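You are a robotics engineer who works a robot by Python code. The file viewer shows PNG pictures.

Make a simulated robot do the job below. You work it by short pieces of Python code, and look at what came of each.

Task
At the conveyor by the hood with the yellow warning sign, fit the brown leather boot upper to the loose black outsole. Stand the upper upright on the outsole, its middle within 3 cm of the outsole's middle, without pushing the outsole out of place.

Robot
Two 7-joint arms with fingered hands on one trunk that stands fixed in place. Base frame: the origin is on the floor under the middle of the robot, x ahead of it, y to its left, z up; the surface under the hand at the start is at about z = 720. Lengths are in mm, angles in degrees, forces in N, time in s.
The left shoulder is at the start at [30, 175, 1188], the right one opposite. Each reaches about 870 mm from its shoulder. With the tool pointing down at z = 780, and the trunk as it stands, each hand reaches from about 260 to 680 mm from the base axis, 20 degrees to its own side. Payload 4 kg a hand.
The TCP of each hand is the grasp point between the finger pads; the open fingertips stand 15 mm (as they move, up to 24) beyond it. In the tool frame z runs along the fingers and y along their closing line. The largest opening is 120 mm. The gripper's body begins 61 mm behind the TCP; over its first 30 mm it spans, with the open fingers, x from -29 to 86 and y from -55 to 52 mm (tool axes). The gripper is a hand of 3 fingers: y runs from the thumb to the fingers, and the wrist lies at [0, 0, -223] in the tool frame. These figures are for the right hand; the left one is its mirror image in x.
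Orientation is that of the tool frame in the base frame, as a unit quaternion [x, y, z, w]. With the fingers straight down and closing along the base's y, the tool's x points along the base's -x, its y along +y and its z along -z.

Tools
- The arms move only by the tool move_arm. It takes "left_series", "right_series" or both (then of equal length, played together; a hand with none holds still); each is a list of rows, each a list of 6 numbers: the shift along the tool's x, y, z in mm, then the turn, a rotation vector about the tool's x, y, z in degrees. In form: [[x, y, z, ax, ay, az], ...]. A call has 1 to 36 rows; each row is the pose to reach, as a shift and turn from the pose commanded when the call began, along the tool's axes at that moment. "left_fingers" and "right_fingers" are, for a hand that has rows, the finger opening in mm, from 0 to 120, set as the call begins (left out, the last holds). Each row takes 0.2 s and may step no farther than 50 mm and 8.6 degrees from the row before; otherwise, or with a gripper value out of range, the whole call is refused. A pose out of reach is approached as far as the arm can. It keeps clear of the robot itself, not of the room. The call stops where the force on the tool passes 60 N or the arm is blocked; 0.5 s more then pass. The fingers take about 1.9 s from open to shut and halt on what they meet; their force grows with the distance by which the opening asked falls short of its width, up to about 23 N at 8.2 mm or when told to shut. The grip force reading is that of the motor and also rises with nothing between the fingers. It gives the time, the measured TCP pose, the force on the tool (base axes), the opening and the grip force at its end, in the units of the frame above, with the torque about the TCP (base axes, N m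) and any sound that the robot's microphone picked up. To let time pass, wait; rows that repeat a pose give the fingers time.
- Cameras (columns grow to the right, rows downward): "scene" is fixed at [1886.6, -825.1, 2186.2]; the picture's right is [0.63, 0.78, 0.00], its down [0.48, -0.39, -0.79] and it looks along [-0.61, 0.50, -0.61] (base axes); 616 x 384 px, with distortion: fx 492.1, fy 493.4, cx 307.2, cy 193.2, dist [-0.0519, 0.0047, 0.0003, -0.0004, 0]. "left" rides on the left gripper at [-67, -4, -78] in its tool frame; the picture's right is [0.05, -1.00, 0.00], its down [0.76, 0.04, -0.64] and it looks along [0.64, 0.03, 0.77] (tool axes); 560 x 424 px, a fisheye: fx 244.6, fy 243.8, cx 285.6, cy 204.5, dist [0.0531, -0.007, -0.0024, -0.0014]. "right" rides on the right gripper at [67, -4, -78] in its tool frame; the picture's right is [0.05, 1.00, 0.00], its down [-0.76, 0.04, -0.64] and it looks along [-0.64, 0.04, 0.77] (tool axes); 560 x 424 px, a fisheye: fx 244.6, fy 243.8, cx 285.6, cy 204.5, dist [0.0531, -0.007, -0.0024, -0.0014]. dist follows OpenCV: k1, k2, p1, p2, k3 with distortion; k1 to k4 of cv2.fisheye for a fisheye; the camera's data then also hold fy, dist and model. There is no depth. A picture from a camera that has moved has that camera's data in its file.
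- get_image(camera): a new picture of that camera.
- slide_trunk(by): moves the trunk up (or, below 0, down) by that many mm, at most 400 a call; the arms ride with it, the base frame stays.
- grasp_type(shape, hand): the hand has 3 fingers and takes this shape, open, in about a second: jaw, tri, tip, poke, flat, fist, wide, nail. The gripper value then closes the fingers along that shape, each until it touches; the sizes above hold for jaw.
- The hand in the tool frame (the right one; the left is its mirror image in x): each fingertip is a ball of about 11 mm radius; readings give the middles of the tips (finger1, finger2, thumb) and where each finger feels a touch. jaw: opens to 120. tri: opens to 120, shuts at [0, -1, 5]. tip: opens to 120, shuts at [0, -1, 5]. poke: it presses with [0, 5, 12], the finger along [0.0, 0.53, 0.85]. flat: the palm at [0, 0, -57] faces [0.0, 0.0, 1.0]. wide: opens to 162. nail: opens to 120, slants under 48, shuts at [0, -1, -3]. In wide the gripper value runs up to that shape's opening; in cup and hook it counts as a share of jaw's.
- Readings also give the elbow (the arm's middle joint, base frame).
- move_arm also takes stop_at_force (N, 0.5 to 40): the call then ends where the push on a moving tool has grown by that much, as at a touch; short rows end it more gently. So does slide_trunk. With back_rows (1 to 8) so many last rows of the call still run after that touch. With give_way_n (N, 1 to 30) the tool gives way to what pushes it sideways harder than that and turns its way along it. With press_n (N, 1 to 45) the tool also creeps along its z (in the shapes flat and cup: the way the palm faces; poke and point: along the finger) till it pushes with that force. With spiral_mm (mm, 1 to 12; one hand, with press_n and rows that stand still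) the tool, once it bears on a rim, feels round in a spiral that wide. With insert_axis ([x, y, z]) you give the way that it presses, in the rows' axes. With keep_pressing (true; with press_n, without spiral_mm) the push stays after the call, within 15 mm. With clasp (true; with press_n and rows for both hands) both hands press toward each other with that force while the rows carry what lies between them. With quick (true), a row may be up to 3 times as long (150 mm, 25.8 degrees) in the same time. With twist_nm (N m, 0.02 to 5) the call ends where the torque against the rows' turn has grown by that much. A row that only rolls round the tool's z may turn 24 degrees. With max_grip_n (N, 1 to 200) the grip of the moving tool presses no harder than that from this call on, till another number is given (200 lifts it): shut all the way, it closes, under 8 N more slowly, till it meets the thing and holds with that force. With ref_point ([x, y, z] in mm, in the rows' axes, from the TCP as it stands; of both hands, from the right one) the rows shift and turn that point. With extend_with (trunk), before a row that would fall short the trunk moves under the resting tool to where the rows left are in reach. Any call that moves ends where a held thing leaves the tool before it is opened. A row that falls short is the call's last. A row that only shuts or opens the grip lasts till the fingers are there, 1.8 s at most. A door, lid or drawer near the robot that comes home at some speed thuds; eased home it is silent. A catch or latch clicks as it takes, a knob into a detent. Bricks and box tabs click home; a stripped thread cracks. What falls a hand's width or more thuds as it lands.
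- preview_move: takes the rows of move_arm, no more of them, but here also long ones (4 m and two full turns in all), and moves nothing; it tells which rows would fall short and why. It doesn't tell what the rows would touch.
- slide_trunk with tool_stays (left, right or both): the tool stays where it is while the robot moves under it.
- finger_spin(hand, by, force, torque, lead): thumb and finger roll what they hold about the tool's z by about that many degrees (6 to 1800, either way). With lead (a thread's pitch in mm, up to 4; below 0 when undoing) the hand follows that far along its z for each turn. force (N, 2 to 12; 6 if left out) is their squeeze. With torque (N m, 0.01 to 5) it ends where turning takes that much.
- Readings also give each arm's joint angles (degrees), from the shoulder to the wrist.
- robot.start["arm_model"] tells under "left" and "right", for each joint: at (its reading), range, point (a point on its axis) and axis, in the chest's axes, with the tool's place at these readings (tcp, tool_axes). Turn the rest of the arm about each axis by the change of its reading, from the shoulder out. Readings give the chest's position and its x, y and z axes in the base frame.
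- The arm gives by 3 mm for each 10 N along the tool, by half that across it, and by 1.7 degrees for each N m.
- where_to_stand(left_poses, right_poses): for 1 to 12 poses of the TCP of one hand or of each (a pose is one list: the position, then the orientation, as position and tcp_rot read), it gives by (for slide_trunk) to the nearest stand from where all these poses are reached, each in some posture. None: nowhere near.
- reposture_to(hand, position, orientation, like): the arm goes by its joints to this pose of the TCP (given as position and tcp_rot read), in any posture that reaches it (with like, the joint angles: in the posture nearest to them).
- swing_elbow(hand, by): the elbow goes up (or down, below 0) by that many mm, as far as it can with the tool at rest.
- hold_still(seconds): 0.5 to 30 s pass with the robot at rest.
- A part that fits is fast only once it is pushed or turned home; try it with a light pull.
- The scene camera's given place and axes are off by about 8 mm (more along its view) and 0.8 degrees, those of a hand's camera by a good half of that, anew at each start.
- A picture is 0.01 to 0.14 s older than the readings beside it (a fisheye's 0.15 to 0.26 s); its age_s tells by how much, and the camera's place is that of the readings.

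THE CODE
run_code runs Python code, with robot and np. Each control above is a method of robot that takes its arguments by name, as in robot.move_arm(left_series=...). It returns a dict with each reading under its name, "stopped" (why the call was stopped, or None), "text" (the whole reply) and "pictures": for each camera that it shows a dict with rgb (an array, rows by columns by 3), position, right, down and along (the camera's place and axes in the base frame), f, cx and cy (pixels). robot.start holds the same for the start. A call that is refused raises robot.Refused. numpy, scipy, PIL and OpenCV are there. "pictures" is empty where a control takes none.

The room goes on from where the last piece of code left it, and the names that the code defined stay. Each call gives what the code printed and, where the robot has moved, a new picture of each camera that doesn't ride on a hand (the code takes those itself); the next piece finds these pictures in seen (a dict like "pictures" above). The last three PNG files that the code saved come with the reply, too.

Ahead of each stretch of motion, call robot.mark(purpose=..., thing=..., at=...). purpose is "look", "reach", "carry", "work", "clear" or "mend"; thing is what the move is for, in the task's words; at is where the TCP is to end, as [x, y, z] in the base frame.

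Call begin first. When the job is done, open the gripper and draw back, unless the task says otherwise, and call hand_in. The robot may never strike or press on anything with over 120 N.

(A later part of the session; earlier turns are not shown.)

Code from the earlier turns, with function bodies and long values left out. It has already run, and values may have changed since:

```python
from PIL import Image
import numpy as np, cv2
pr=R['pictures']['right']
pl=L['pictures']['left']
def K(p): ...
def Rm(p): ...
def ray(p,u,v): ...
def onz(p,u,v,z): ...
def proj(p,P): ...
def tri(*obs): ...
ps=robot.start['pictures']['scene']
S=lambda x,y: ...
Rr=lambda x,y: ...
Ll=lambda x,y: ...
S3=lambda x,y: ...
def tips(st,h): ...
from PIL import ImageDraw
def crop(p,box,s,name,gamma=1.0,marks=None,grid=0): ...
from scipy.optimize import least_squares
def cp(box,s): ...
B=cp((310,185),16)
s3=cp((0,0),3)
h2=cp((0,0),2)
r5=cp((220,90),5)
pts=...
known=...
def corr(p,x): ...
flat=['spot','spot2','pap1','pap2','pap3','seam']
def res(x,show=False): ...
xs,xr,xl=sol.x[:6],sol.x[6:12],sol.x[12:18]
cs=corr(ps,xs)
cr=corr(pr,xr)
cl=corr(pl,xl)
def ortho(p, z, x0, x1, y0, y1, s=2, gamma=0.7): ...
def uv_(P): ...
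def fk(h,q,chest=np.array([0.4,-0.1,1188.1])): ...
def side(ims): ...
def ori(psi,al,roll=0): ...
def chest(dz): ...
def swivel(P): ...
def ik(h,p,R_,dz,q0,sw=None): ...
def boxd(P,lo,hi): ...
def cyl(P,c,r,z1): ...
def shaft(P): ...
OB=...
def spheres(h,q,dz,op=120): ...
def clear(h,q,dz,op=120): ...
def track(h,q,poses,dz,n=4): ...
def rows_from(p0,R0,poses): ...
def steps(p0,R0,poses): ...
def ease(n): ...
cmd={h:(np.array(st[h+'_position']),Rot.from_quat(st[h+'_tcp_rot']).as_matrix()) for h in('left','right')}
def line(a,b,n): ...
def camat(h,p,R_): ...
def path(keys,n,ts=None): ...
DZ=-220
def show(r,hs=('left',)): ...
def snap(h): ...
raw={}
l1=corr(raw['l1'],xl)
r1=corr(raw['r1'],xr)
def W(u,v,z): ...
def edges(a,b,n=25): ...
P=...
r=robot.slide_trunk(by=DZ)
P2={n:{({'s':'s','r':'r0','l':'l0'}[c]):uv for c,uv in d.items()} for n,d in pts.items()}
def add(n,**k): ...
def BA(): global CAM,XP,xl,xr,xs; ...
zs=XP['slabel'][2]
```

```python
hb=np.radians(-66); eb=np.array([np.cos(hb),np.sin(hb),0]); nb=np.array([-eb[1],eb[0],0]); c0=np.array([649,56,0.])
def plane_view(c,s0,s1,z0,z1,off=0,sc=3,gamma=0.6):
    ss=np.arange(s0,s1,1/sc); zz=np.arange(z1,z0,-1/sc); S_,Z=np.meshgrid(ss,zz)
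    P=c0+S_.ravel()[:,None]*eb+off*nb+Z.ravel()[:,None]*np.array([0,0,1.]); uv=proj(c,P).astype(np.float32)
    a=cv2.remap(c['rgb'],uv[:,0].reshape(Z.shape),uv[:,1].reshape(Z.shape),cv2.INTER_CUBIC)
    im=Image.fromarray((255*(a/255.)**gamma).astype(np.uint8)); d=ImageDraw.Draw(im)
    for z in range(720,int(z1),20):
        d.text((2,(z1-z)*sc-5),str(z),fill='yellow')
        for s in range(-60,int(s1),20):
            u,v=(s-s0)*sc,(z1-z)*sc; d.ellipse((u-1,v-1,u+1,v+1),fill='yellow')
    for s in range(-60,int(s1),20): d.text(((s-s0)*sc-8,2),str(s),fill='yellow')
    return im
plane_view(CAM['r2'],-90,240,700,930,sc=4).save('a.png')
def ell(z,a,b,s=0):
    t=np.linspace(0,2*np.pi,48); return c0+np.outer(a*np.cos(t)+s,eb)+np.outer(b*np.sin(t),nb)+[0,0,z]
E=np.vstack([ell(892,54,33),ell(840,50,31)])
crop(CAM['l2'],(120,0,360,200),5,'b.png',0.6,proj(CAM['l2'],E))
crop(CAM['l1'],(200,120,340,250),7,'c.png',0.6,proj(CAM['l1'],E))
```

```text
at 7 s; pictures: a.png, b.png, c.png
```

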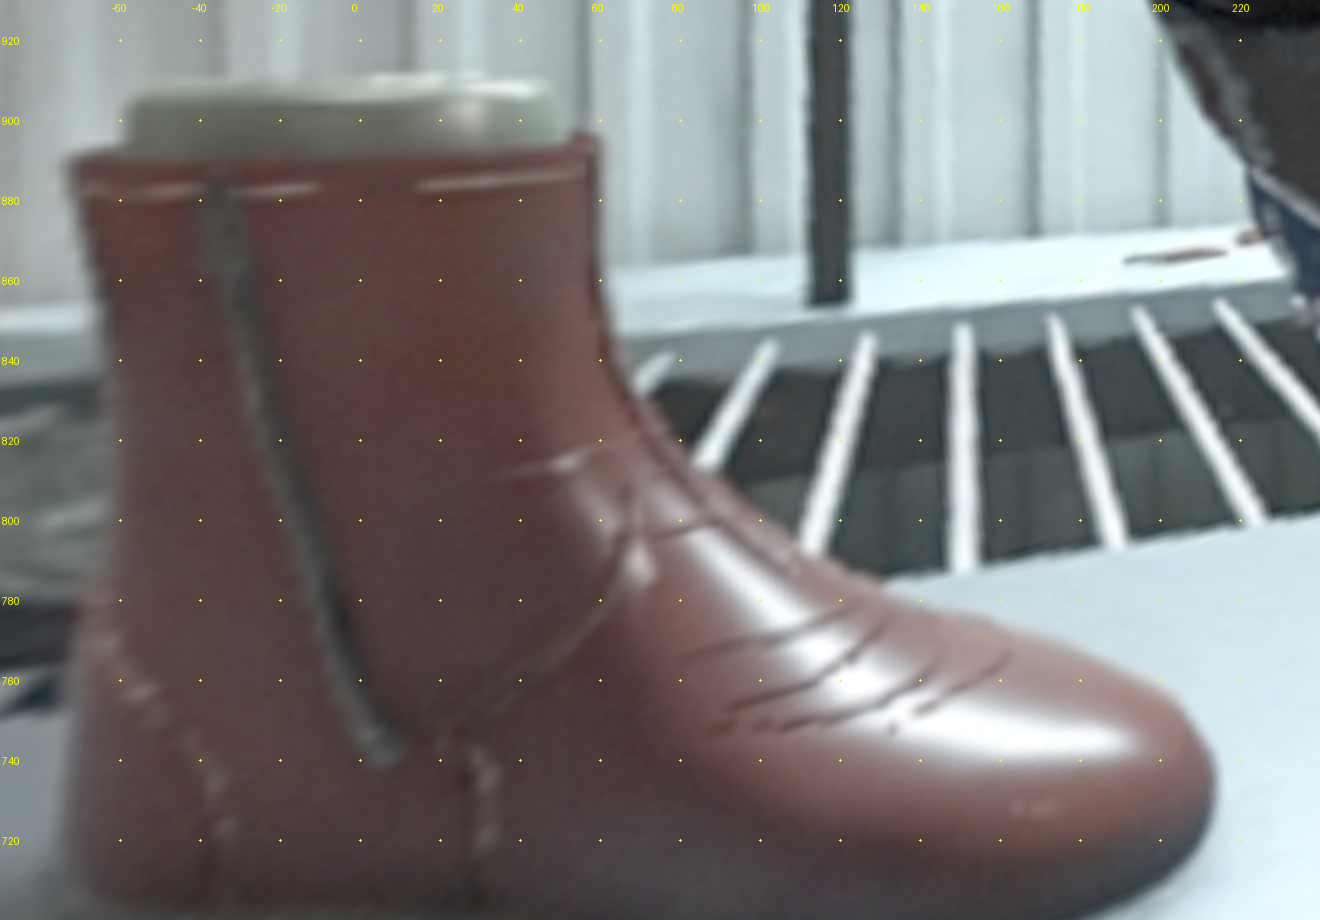

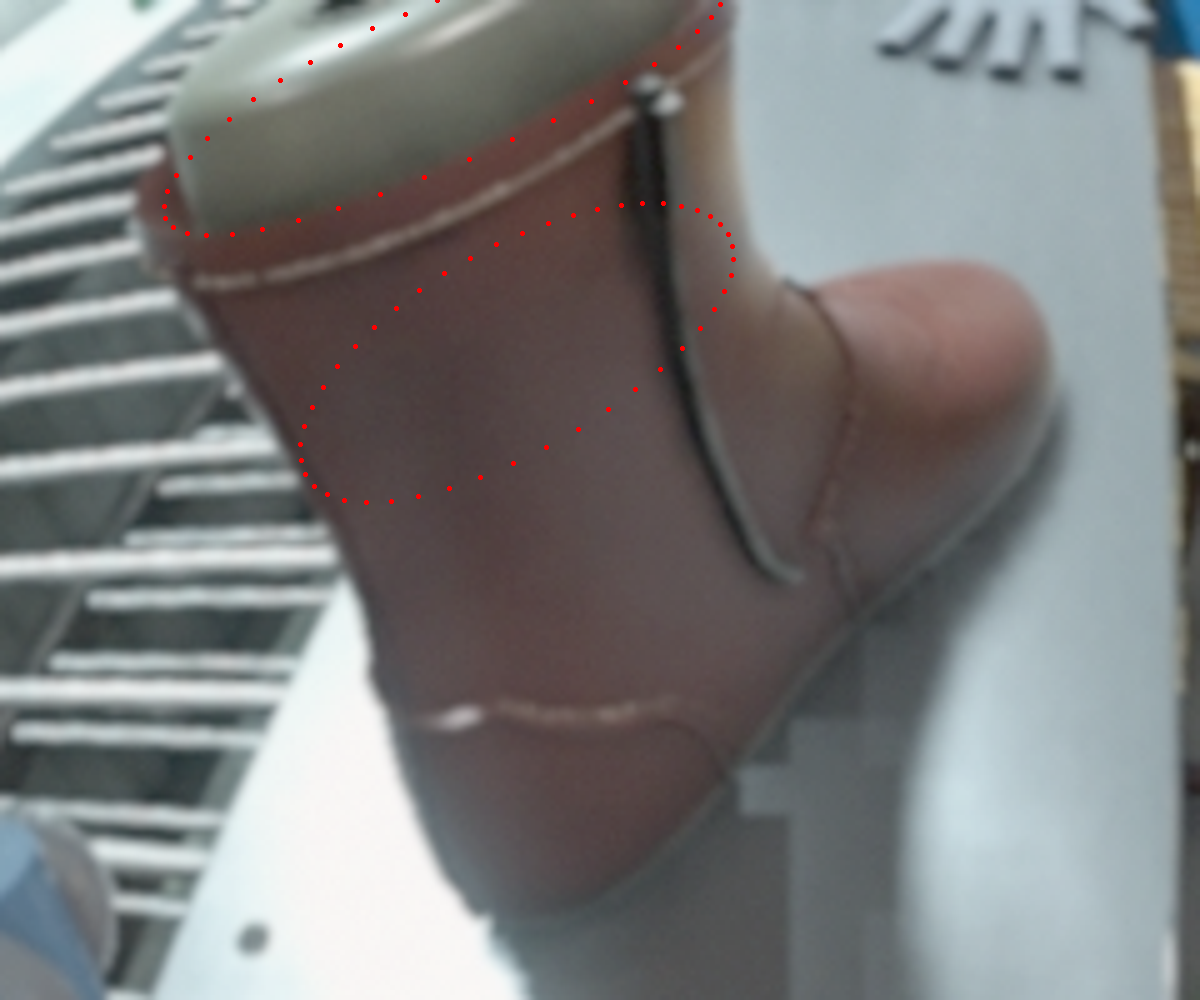

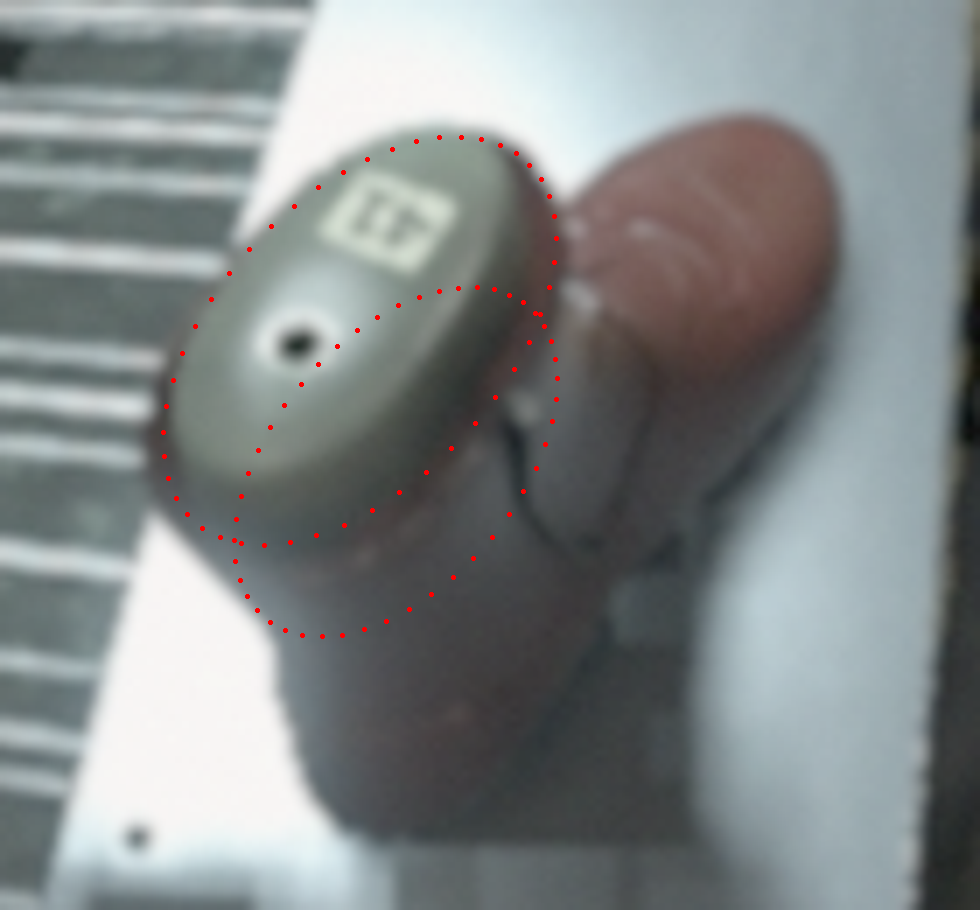

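```python
def shaft(P):
    Q=P[:,:2]-c0[:2]; s=np.clip(Q@eb[:2],-22,20)
    return np.hypot(np.maximum(np.linalg.norm(Q-s[:,None]*eb[:2],axis=1)-34,0),np.maximum(P[:,2]-910,0))
OB['shaft']=shaft
OB['hood']=lambda P:boxd(P,[-500,570,1078],[25,1075,1350])
OB['table']=lambda P:boxd(P,[-2000,360,0],[2000,1300,731])
qn=np.array(r['left_joint angles'])
G=[648.5,57,808,-80,3]
def ev(keys,n=18,pr=True):
    p2=path(keys,n); T2=track('left',qn,p2,DZ); m={}
    for (q2,e),(p,_) in zip(T2,p2):
        c=clear('left',q2,DZ)
        if pr: print(p.round(),q2.round(),round(e,1),c,fk('left',q2,chest(DZ))[2][[3,5]].round().tolist())
        for k in c: m[k]=min(m.get(k,999),c[k])
    return p2,q2,m
K0=[495,105,865,-35,25]
for keys in ([K0,[565,120,840,-48,15],[618,108,815,-62,7],G],[K0,[570,118,840,-43,15],[625,100,815,-60,7],G],[K0,[580,125,840,-42,15],[630,98,815,-60,7],G]):
    print(ev(keys,pr=False)[2])
p2,q2,m=ev([K0,[570,118,840,-43,15],[625,100,815,-60,7],G])
p3=path([G,[652,60,850,-78,3],[710,170,855,-5,3],[700,312,845,70,3]],30)
for (q3,e),(p,_) in list(zip(track('left',q2,p3,DZ),p3))[2::3]: print(p.round(),q3.round(),round(e,1),clear('left',q3,DZ,65),fk('left',q3,chest(DZ))[2][[3,5]].round().tolist())
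```

```text
{'hood': 47, 'tun': 5, 'cup': 59, 'table': 33, 'shaft': 0}
{'hood': 49, 'tun': 13, 'cup': 64, 'table': 33, 'shaft': 0}
{'hood': 48, 'tun': 14, 'cup': 64, 'table': 33, 'shaft': 0}
[503. 107. 863.] [ 29.  28.  22. 135. -40. -35.  75.] 0.0 {'hood': 124, 'tun': 132, 'cup': 119, 'table': 103, 'shaft': 74} [[198.0, 345.0, 1202.0], [337.0, 225.0, 953.0]]
[513. 110. 860.] [ 31.  30.  23. 133. -43. -35.  76.] 0.0 {'hood': 114, 'tun': 122, 'cup': 112, 'table': 100, 'shaft': 69} [[205.0, 351.0, 1193.0], [347.0, 231.0, 946.0]]
[524. 113. 856.] [ 32.  33.  23. 130. -48. -35.  78.] 0.0 {'hood': 103, 'tun': 110, 'cup': 104, 'table': 97, 'shaft': 62} [[212.0, 358.0, 1181.0], [358.0, 238.0, 936.0]]
[537. 115. 852.] [ 34.  35.  24. 127. -52. -35.  80.] 0.0 {'hood': 93, 'tun': 96, 'cup': 97, 'table': 93, 'shaft': 56} [[220.0, 365.0, 1168.0], [372.0, 245.0, 926.0]]
[550. 117. 847.] [ 36.  38.  25. 123. -58. -35.  83.] 0.0 {'hood': 81, 'tun': 82, 'cup': 90, 'table': 88, 'shaft': 50} [[228.0, 373.0, 1152.0], [387.0, 253.0, 915.0]]
[563. 118. 843.] [ 37.  42.  26. 119. -65. -35.  87.] 0.0 {'hood': 69, 'tun': 68, 'cup': 82, 'table': 83, 'shaft': 45} [[236.0, 379.0, 1135.0], [404.0, 261.0, 904.0]]
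[576. 118. 838.] [ 38.  45.  27. 114. -73. -35.  92.] 0.0 {'hood': 61, 'tun': 54, 'cup': 75, 'table': 78, 'shaft': 41} [[244.0, 384.0, 1118.0], [421.0, 268.0, 892.0]]
[589. 116. 832.] [ 38.  49.  27. 109. -81. -37.  98.] 0.0 {'hood': 57, 'tun': 40, 'cup': 71, 'table': 72, 'shaft': 36} [[254.0, 385.0, 1100.0], [441.0, 275.0, 879.0]]
[601. 112. 826.] [ 36.  52.  26. 103. -90. -39. 106.] 0.0 {'hood': 51, 'tun': 27, 'cup': 67, 'table': 67, 'shaft': 32} [[266.0, 382.0, 1084.0], [462.0, 281.0, 867.0]]
[612. 108. 820.] [ 35.  55.  24.  96. -98. -43. 113.] 0.0 {'hood': 49, 'tun': 20, 'cup': 68, 'table': 61, 'shaft': 29} [[279.0, 375.0, 1069.0], [484.0, 286.0, 855.0]]
[622. 102. 816.] [  32.   58.   22.   90. -105.  -47.  119.] 0.0 {'hood': 50, 'tun': 16, 'cup': 70, 'table': 57, 'shaft': 27} [[291.0, 366.0, 1055.0], [505.0, 290.0, 846.0]]
[628.  97. 814.] [  30.   61.   20.   84. -109.  -51.  124.] 0.0 {'hood': 51, 'tun': 13, 'cup': 67, 'table': 52, 'shaft': 26} [[301.0, 356.0, 1044.0], [524.0, 292.0, 839.0]]
[634.  91. 812.] [  28.   64.   19.   78. -113.  -55.  129.] 0.0 {'hood': 55, 'tun': 15, 'cup': 64, 'table': 47, 'shaft': 25} [[311.0, 345.0, 1031.0], [543.0, 292.0, 833.0]]
[639.  83. 810.] [  26.   66.   18.   72. -117.  -60.  133.] 0.0 {'hood': 62, 'tun': 21, 'cup': 64, 'table': 42, 'shaft': 23} [[320.0, 334.0, 1019.0], [560.0, 290.0, 829.0]]
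[643.  76. 809.] [  25.   69.   17.   66. -119.  -64.  136.] 0.0 {'hood': 71, 'tun': 26, 'cup': 65, 'table': 38, 'shaft': 16} [[328.0, 322.0, 1007.0], [576.0, 287.0, 825.0]]
[646.  68. 808.] [  23.   72.   16.   61. -121.  -67.  139.] 0.0 {'hood': 80, 'tun': 33, 'cup': 68, 'table': 36, 'shaft': 9} [[335.0, 311.0, 995.0], [590.0, 283.0, 822.0]]
[647.  62. 808.] [  22.   74.   15.   56. -123.  -71.  142.] 0.0 {'hood': 90, 'tun': 40, 'cup': 71, 'table': 34, 'shaft': 3} [[340.0, 300.0, 985.0], [601.0, 279.0, 821.0]]
[648.  57. 808.] [  20.   76.   15.   52. -124.  -73.  144.] 0.0 {'hood': 98, 'tun': 47, 'cup': 75, 'table': 33, 'shaft': 0} [[344.0, 292.0, 976.0], [610.0, 276.0, 820.0]]
[652.  60. 850.] [  21.   69.   16.   58. -122.  -70.  144.] 0.0 {'hood': 72, 'tun': 40, 'cup': 82, 'table': 75, 'shaft': -15} [[336.0, 302.0, 1013.0], [605.0, 278.0, 862.0]]
[663.  72. 852.] [  23.   66.   18.   66. -117.  -61.  139.] 0.0 {'hood': 62, 'tun': 30, 'cup': 79, 'table': 77, 'shaft': -15} [[326.0, 319.0, 1028.0], [585.0, 281.0, 864.0]]
[680.  96. 854.] [  29.   61.   25.   80. -101.  -45.  122.] 0.0 {'hood': 52, 'tun': 23, 'cup': 72, 'table': 79, 'shaft': -15} [[306.0, 348.0, 1045.0], [547.0, 274.0, 866.0]]
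[699. 130. 855.] [ 33.  59.  32.  93. -56. -37.  81.] 0.0 {'hood': 50, 'tun': 36, 'cup': 69, 'table': 80, 'shaft': -11} [[292.0, 366.0, 1051.0], [507.0, 242.0, 866.0]]
[710. 166. 855.] [ 26.  57.  26.  99. -17. -54.  56.] 0.0 {'hood': 57, 'tun': 66, 'cup': 96, 'table': 80, 'shaft': -2} [[305.0, 335.0, 1072.0], [489.0, 194.0, 867.0]]
[710. 201. 854.] [ 20.  60.  26.  98.   5. -69.  46.] 0.0 {'hood': 65, 'tun': 77, 'cup': 108, 'table': 80, 'shaft': 12} [[320.0, 309.0, 1069.0], [493.0, 152.0, 866.0]]
[709. 235. 852.] [ 17.  64.  27.  90.  21. -81.  40.] 0.0 {'hood': 75, 'tun': 84, 'cup': 113, 'table': 78, 'shaft': 18} [[335.0, 284.0, 1051.0], [519.0, 119.0, 864.0]]
[707. 266. 850.] [ 14.  70.  28.  78.  31. -90.  36.] 0.0 {'hood': 89, 'tun': 95, 'cup': 118, 'table': 75, 'shaft': -1} [[348.0, 260.0, 1027.0], [557.0, 102.0, 861.0]]
[703. 293. 847.] [ 11.  76.  29.  64.  37. -95.  31.] 0.0 {'hood': 109, 'tun': 110, 'cup': 125, 'table': 72, 'shaft': -38} [[357.0, 237.0, 1001.0], [595.0, 99.0, 859.0]]
[700. 312. 845.] [  9.  81.  29.  51.  40. -97.  27.] 0.0 {'hood': 131, 'tun': 127, 'cup': 133, 'table': 70, 'shaft': -55} [[362.0, 215.0, 977.0], [624.0, 103.0, 857.0]]
at 7 s; pictures: none, as the robot has not moved
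```

```python
import itertools
def fast(keys,n=12):
    p2=path(keys,n); T2=track('left',qn,p2,DZ); t=[];s=[]
    for (q2,e),(p,R_) in zip(T2,p2):
        S_=spheres('left',q2,DZ); t.append((OB['tun'](S_[:,:3])-S_[:,3]).min())
        F=S_[-9:]; s.append((shaft(F[:,:3])-F[:,3]).min())
    return round(min(t)),round(min(s[:-2])),round(min(s))
out=[]
for a in ([570,105,842,-35,15],[580,110,840,-38,14],[565,95,842,-32,15]):
    for b in ([622,85,816,-48,7],[628,88,816,-54,7],[620,78,816,-44,7],[632,78,814,-52,6]):
        print(a,b,fast([K0,a,b,G]))
```

```text
[570, 105, 842, -35, 15] [622, 85, 816, -48, 7] (32, 14, 6)
[570, 105, 842, -35, 15] [628, 88, 816, -54, 7] (26, 16, 6)
[570, 105, 842, -35, 15] [620, 78, 816, -44, 7] (37, 11, 6)
[570, 105, 842, -35, 15] [632, 78, 814, -52, 6] (33, 13, 6)
[580, 110, 840, -38, 14] [622, 85, 816, -48, 7] (33, 13, 6)
[580, 110, 840, -38, 14] [628, 88, 816, -54, 7] (26, 15, 6)
[580, 110, 840, -38, 14] [620, 78, 816, -44, 7] (37, 9, 6)
[580, 110, 840, -38, 14] [632, 78, 814, -52, 6] (33, 13, 6)
[565, 95, 842, -32, 15] [622, 85, 816, -48, 7] (31, 15, 6)
[565, 95, 842, -32, 15] [628, 88, 816, -54, 7] (26, 17, 6)
[565, 95, 842, -32, 15] [620, 78, 816, -44, 7] (36, 12, 6)
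[565, 95, 842, -32, 15] [632, 78, 814, -52, 6] (33, 13, 6)
at 7 s; pictures: none, as the robot has not moved
```

```python
Gp=[646.5,65,808,-78,3]
keys=[K0,[570,105,842,-35,15],[624,88,816,-50,7],Gp]
p2,q2,m=ev(keys,n=17,pr=False); print(m,q2.round(),steps(*cmd['left'],p2))
rows=rows_from(*cmd['left'],p2)
pv=robot.preview_move(left_series=rows)['text']; print(pv)
if pv.startswith('every') and m['tun']>=25:
    robot.mark(purpose='reach',thing='brown leather boot upper',at=Gp[:3])
    r=robot.move_arm(left_series=rows); cmd['left']=p2[-1]; show(r)
    raw['l3']=snap('left'); raw['r3']=snap('right')
    l3=corr(raw['l3'],xl); r3=corr(raw['r3'],xr)
    crop(l3,(0,0,560,424),2,'a.png',0.6,proj(l3,np.vstack([ell(892,57,35,-3),ell(808,55,32,5)])))
    Image.fromarray(np.ascontiguousarray((255*(r3['rgb'][::-1,::-1]/255.)**0.7).astype(np.uint8))).crop((100,90,380,300)).resize((1400,1050),Image.BICUBIC).save('b.png')
```

```text
{'hood': 50, 'tun': 27, 'cup': 68, 'table': 33, 'shaft': 7} [  21.   74.   13.   56. -121.  -72.  141.] (np.float64(15.851607244940652), np.float64(4.783985256476811))
every row is in reach
left fingertips at the last pose, as now bent (base frame): [[716.0, 75.0, 824.0], [716.0, 76.0, 794.0], [576.0, 48.0, 809.0]]
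stopped None t 10.5 chest [0.7, 0.6, 968.3]
left {'position': [645.8, 66.9, 808.9], 'tcp_rot': [0.457, 0.563, -0.432, 0.536], 'contact_force': [0.0, -0.1, -0.1], 'torque': [0.0, -0.03, 0.0], 'opening': 120.2, 'finger_force': 0.0, 'shape': 'jaw', 'fingertips': [[-14.8, 71.0, 5.2], [14.7, 70.8, 5.0], [-0.3, -71.8, 2.9]], 'joint angles': [21.2, 73.5, 13.3, 56.5, -121.0, -71.7, 140.6], 'elbow': [340.2, 301.2, 988.3]}
left joints allow a turn about the tool's z of [330.0, -30.0]
trunk travel left (down, up) [-30.0, 510.0]
at 10 s; pictures: scene, a.png, b.png
```

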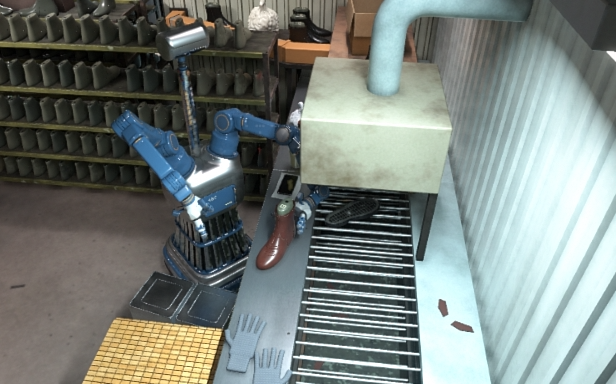

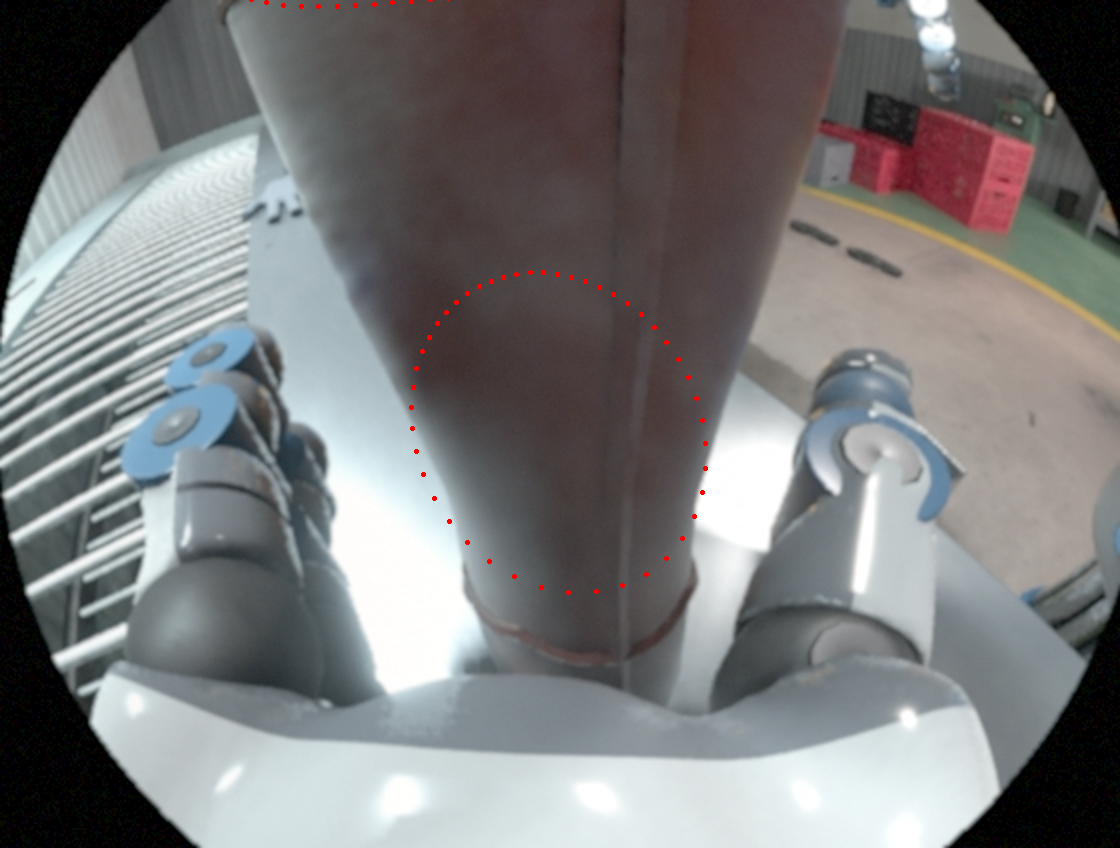

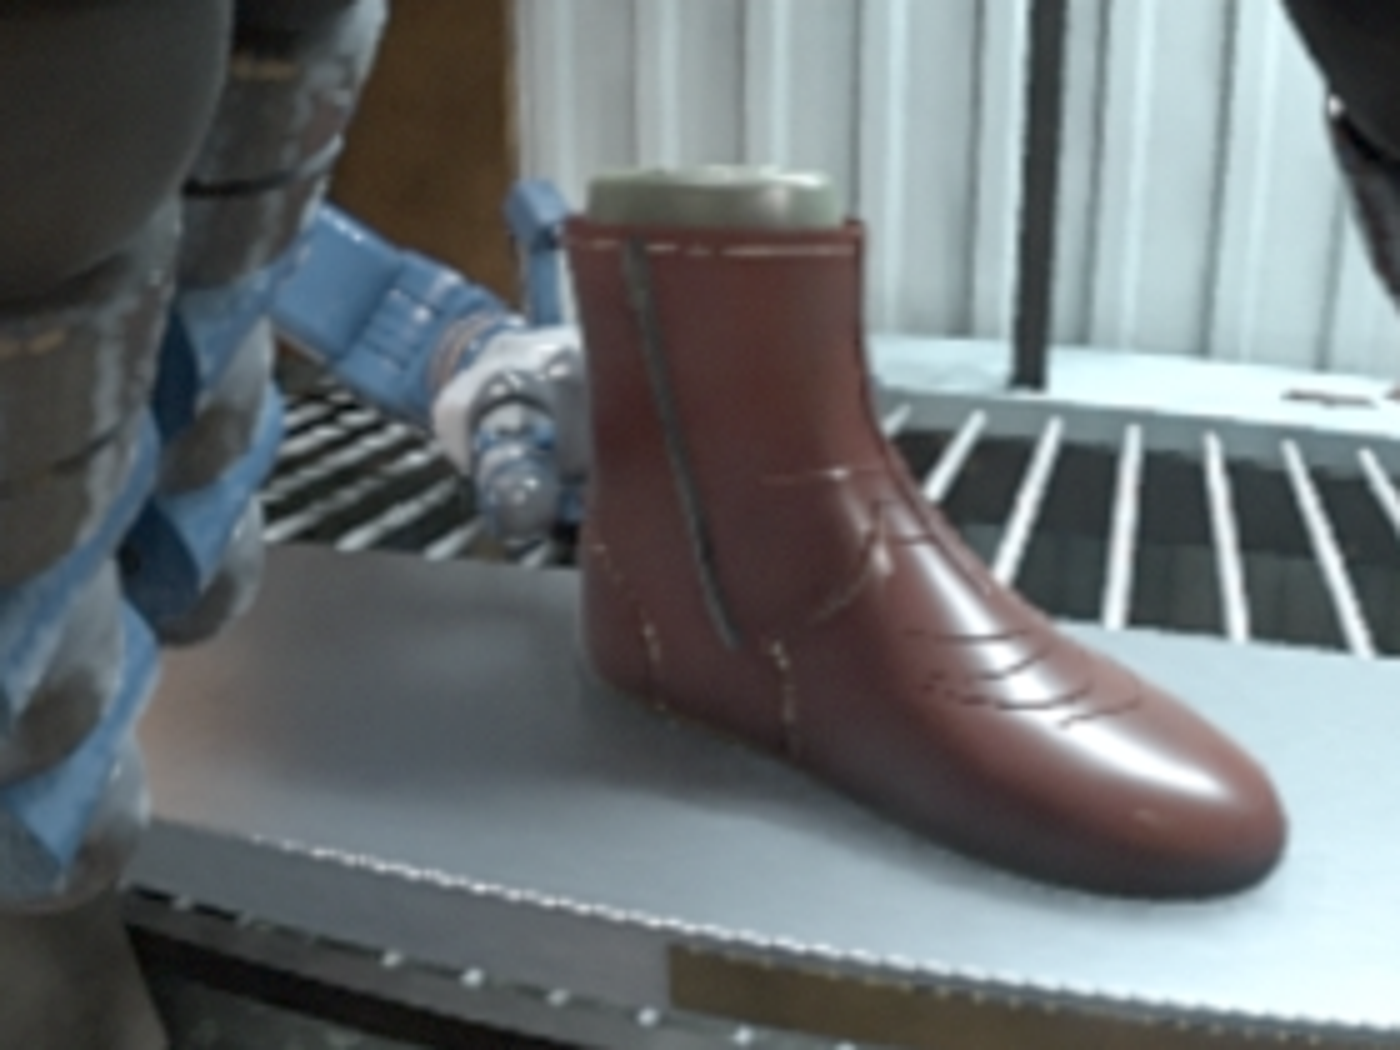

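```python
G=[648.5,56.5,808,-78,3]
pg=(np.array(G[:3]),ori(*G[3:]))
pp=[(cmd['left'][0]+(pg[0]-cmd['left'][0])*s,pg[1]) for s in (0.6,1,1,1,1,1,1,1)]
robot.mark(purpose='reach',thing='brown leather boot upper',at=G[:3])
r=robot.move_arm(left_series=rows_from(*cmd['left'],pp),left_fingers=0); cmd['left']=pg; show(r); rg_=r
def views(tag):
    raw['l'+tag]=snap('left'); raw['r'+tag]=snap('right')
    return corr(raw['l'+tag],xl),corr(raw['r'+tag],xr)
def flipcrop(c,box,s,name,g=0.7):
    Image.fromarray(np.ascontiguousarray((255*(c['rgb'][::-1,::-1]/255.)**g).astype(np.uint8))).crop(box).resize(((box[2]-box[0])*s,(box[3]-box[1])*s),Image.BICUBIC).save(name)
l4,r4=views('4'); crop(l4,(0,0,560,424),2,'a.png',0.6); flipcrop(r4,(100,90,380,300),5,'b.png')
```

```text
stopped None t 12.5 chest [0.6, 0.6, 968.3]
left {'position': [648.7, 57.2, 809.5], 'tcp_rot': [0.456, 0.563, -0.432, 0.537], 'contact_force': [-0.3, -0.1, 0.4], 'mean force': [0.07, -0.17, 0.1], 'torque': [0.01, 0.04, 0.0], 'opening': 79.1, 'finger_force': 0.0, 'shape': 'jaw', 'fingertips': [[-14.9, 49.6, 4.9], [14.9, 50.2, 5.2], [-0.3, -51.5, 3.3]], 'joint angles': [20.4, 73.7, 13.5, 56.5, -120.5, -70.9, 140.5], 'elbow': [339.8, 296.0, 991.7]}
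left joints allow a turn about the tool's z of [330.0, -30.0]
trunk travel left (down, up) [-30.0, 510.0]
at 13 s; pictures: scene, a.png, b.png
```

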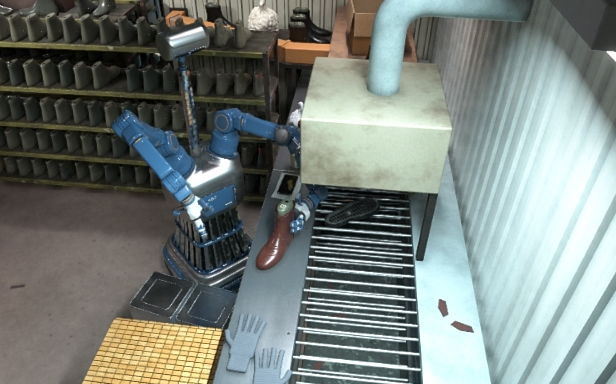

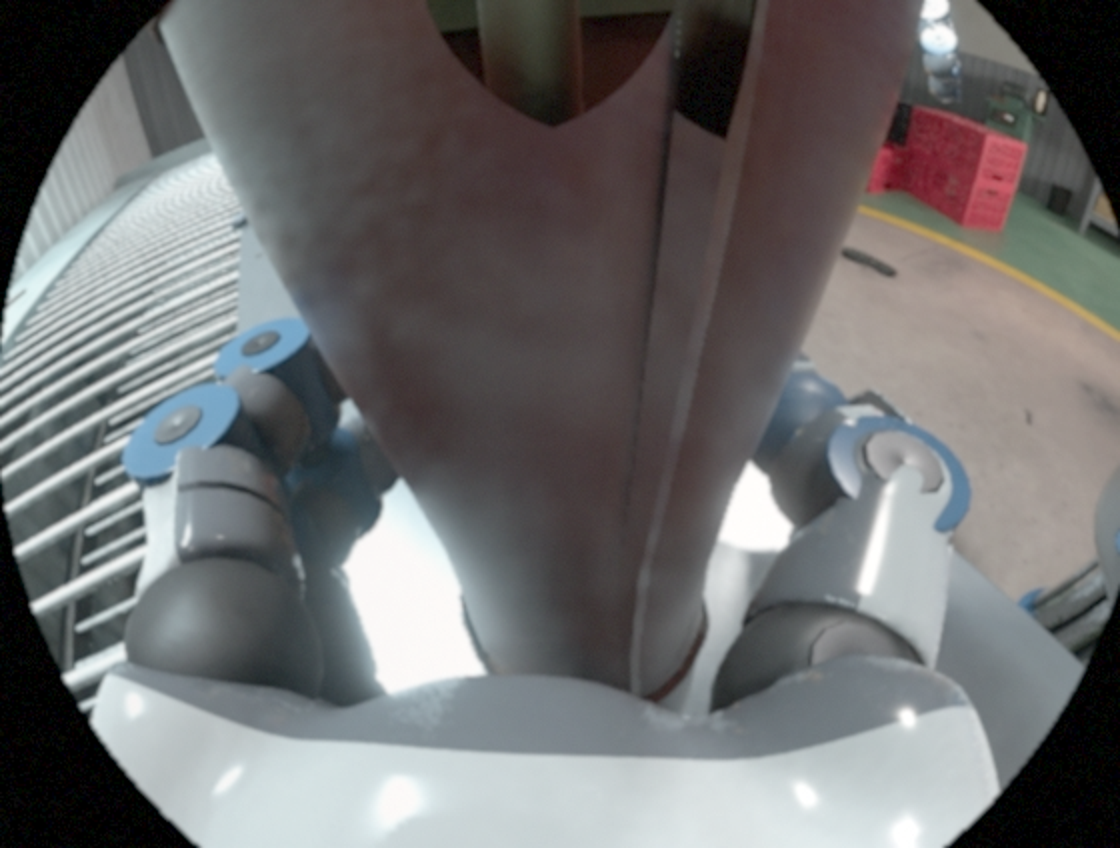

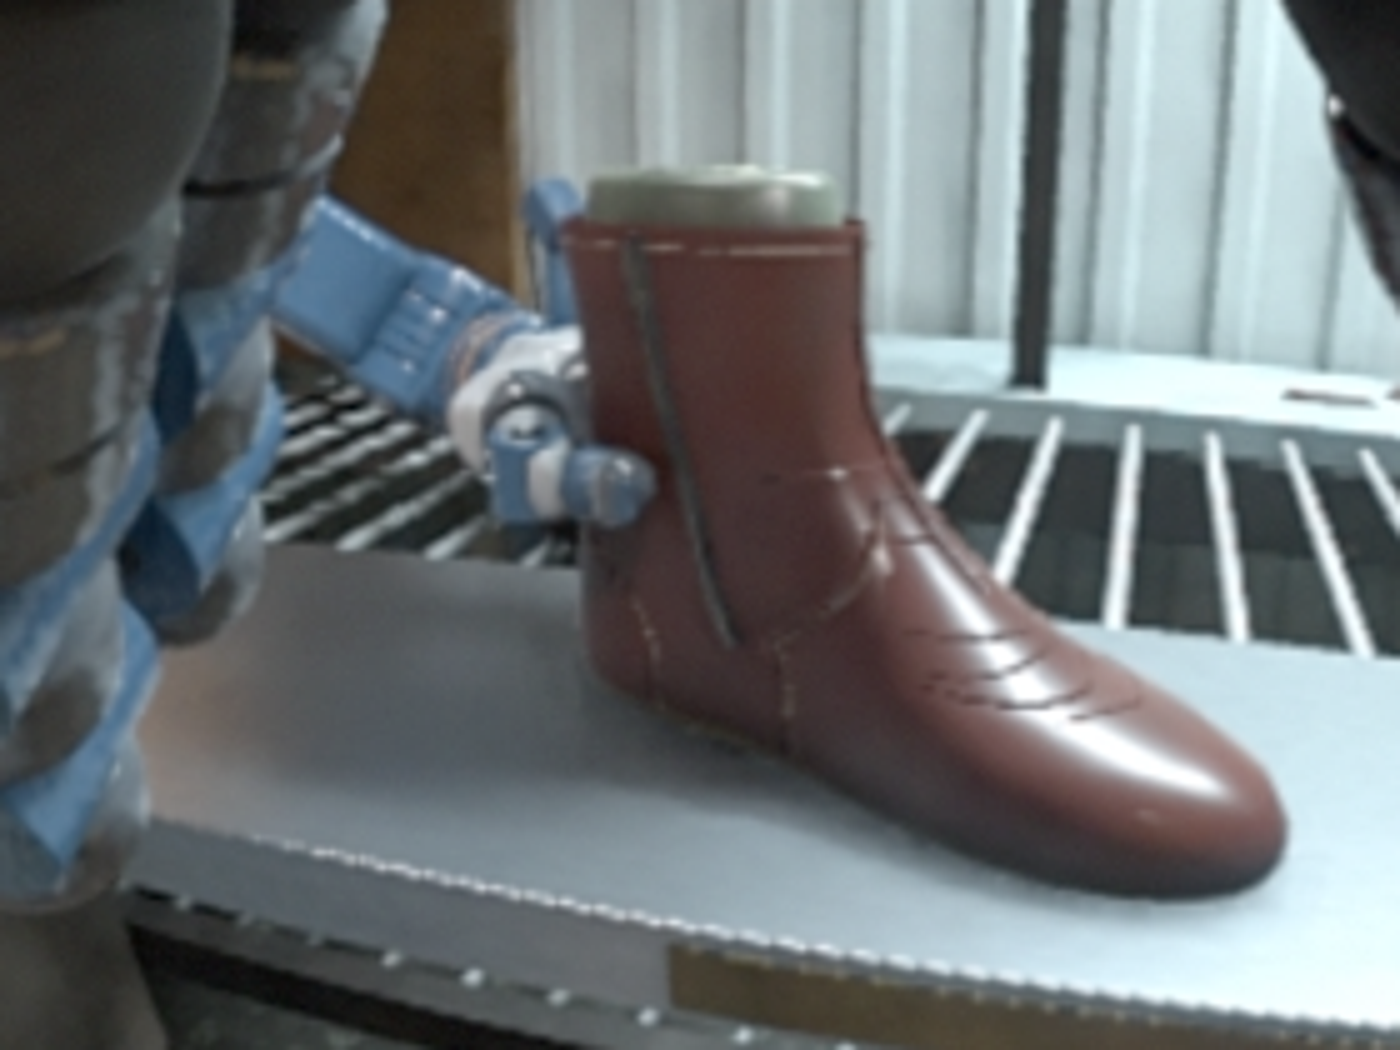

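```python
g=robot.get_image(camera='left'); print(g['text'])
if 'left_opening' not in g:
    r=robot.hold_still(seconds=0.5); show(r)
l4,r4=views('4'); crop(l4,(0,0,560,424),2,'a.png',0.6); flipcrop(r4,(100,90,380,300),5,'b.png')
```

```text
taken
stopped None t 13.9 chest [0.8, 0.5, 968.3]
left {'position': [648.2, 58.2, 810.9], 'tcp_rot': [0.455, 0.564, -0.431, 0.537], 'contact_force': [0.6, -0.8, 0.8], 'mean force': [1.54, -0.36, 0.26], 'torque': [0.0, -0.01, 0.21], 'opening': 50.7, 'finger_force': 23.4, 'shape': 'jaw', 'fingertips': [[-15.1, 38.9, 4.4], [15.0, 38.0, 5.4], [0.1, -34.8, 2.7]], 'touch': [[-16.2, 30.9, 5.9], [16.1, 31.0, 8.0], [1.9, -25.9, 0.7]], 'joint angles': [20.4, 73.7, 13.5, 56.6, -120.4, -70.7, 140.5], 'elbow': [339.8, 296.0, 991.7]}
trunk travel left (down, up) [-30.0, 510.0]
at 14 s; pictures: scene, a.png, b.png
```

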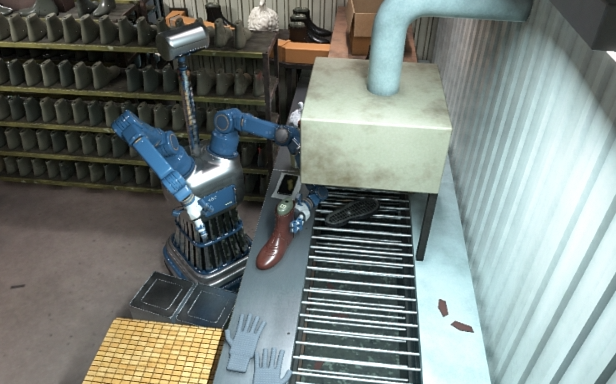

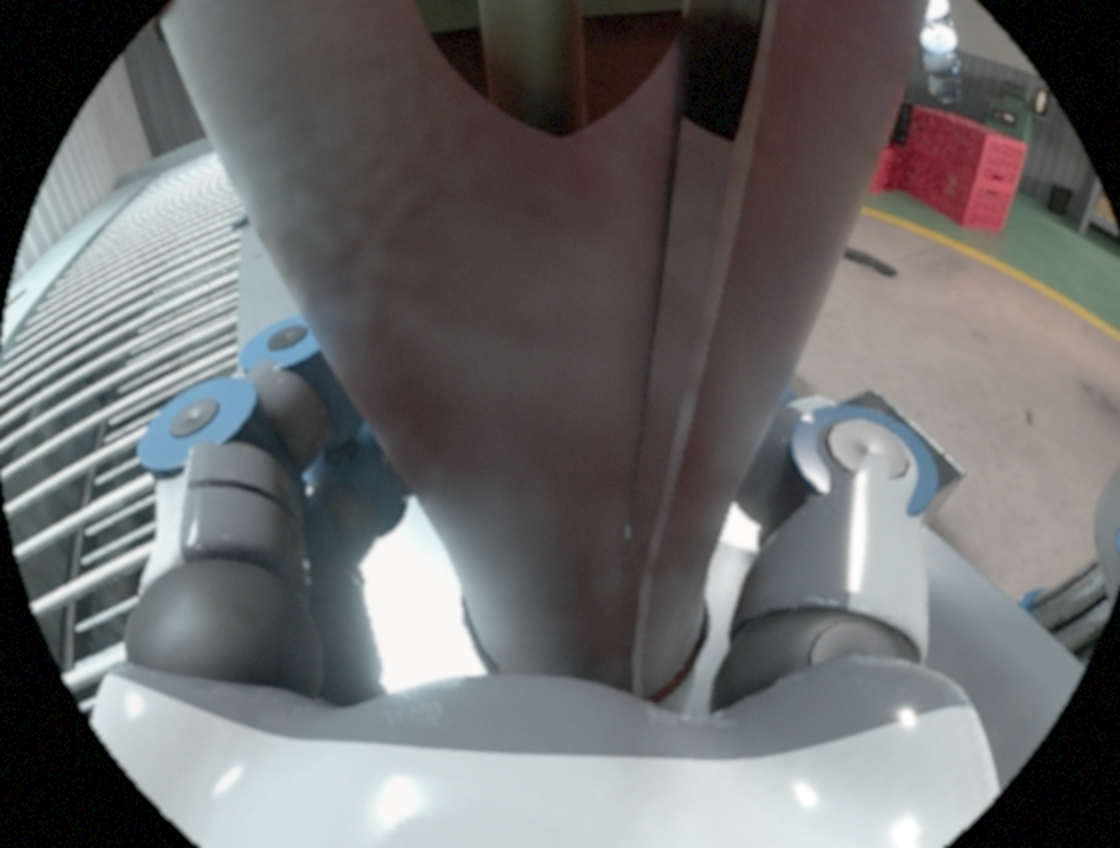

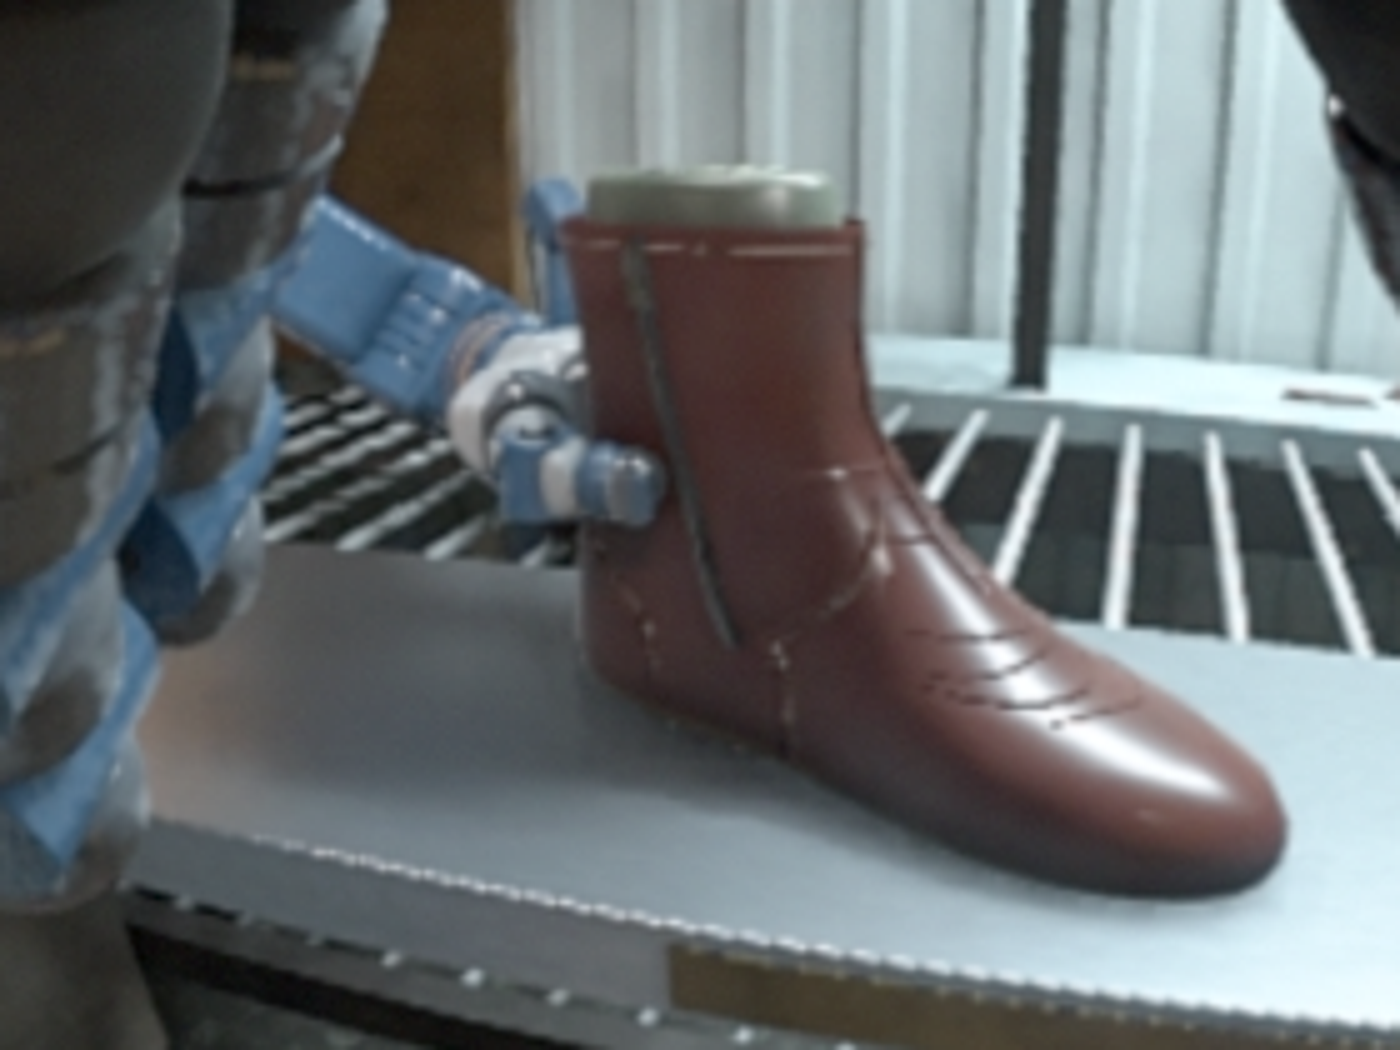

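```python
rg_=r
pp=path([G,[649,56.5,853,-78,3]],5)
robot.mark(purpose='carry',thing='brown leather boot upper',at=[649,57,853])
r=robot.move_arm(left_series=rows_from(*cmd['left'],pp)); cmd['left']=pp[-1]; show(r); rl_=r
l5,r5_=views('5'); crop(l5,(0,0,560,424),2,'a.png',0.6); flipcrop(r5_,(100,90,380,300),5,'b.png')
```

```text
stopped None t 16.0 chest [1.0, 0.3, 969.0]
left {'position': [650.2, 57.0, 854.3], 'tcp_rot': [0.456, 0.565, -0.433, 0.534], 'contact_force': [0.8, 0.1, -9.1], 'torque': [0.25, 0.08, 0.03], 'opening': 50.9, 'finger_force': 23.2, 'shape': 'jaw', 'fingertips': [[-14.1, 38.0, 5.6], [17.1, 37.4, 4.5], [0.4, -34.1, 1.9]], 'touch': [[-13.7, 30.7, 6.8], [17.5, 30.5, 6.7], [-2.6, -28.2, 2.0]], 'joint angles': [19.1, 67.6, 13.2, 60.8, -119.1, -70.0, 142.9], 'elbow': [335.9, 299.2, 1024.4]}
left joints allow a turn about the tool's z of [330.0, -30.0]
trunk travel left (down, up) [-30.0, 510.0]
at 16 s; pictures: scene, a.png, b.png
```

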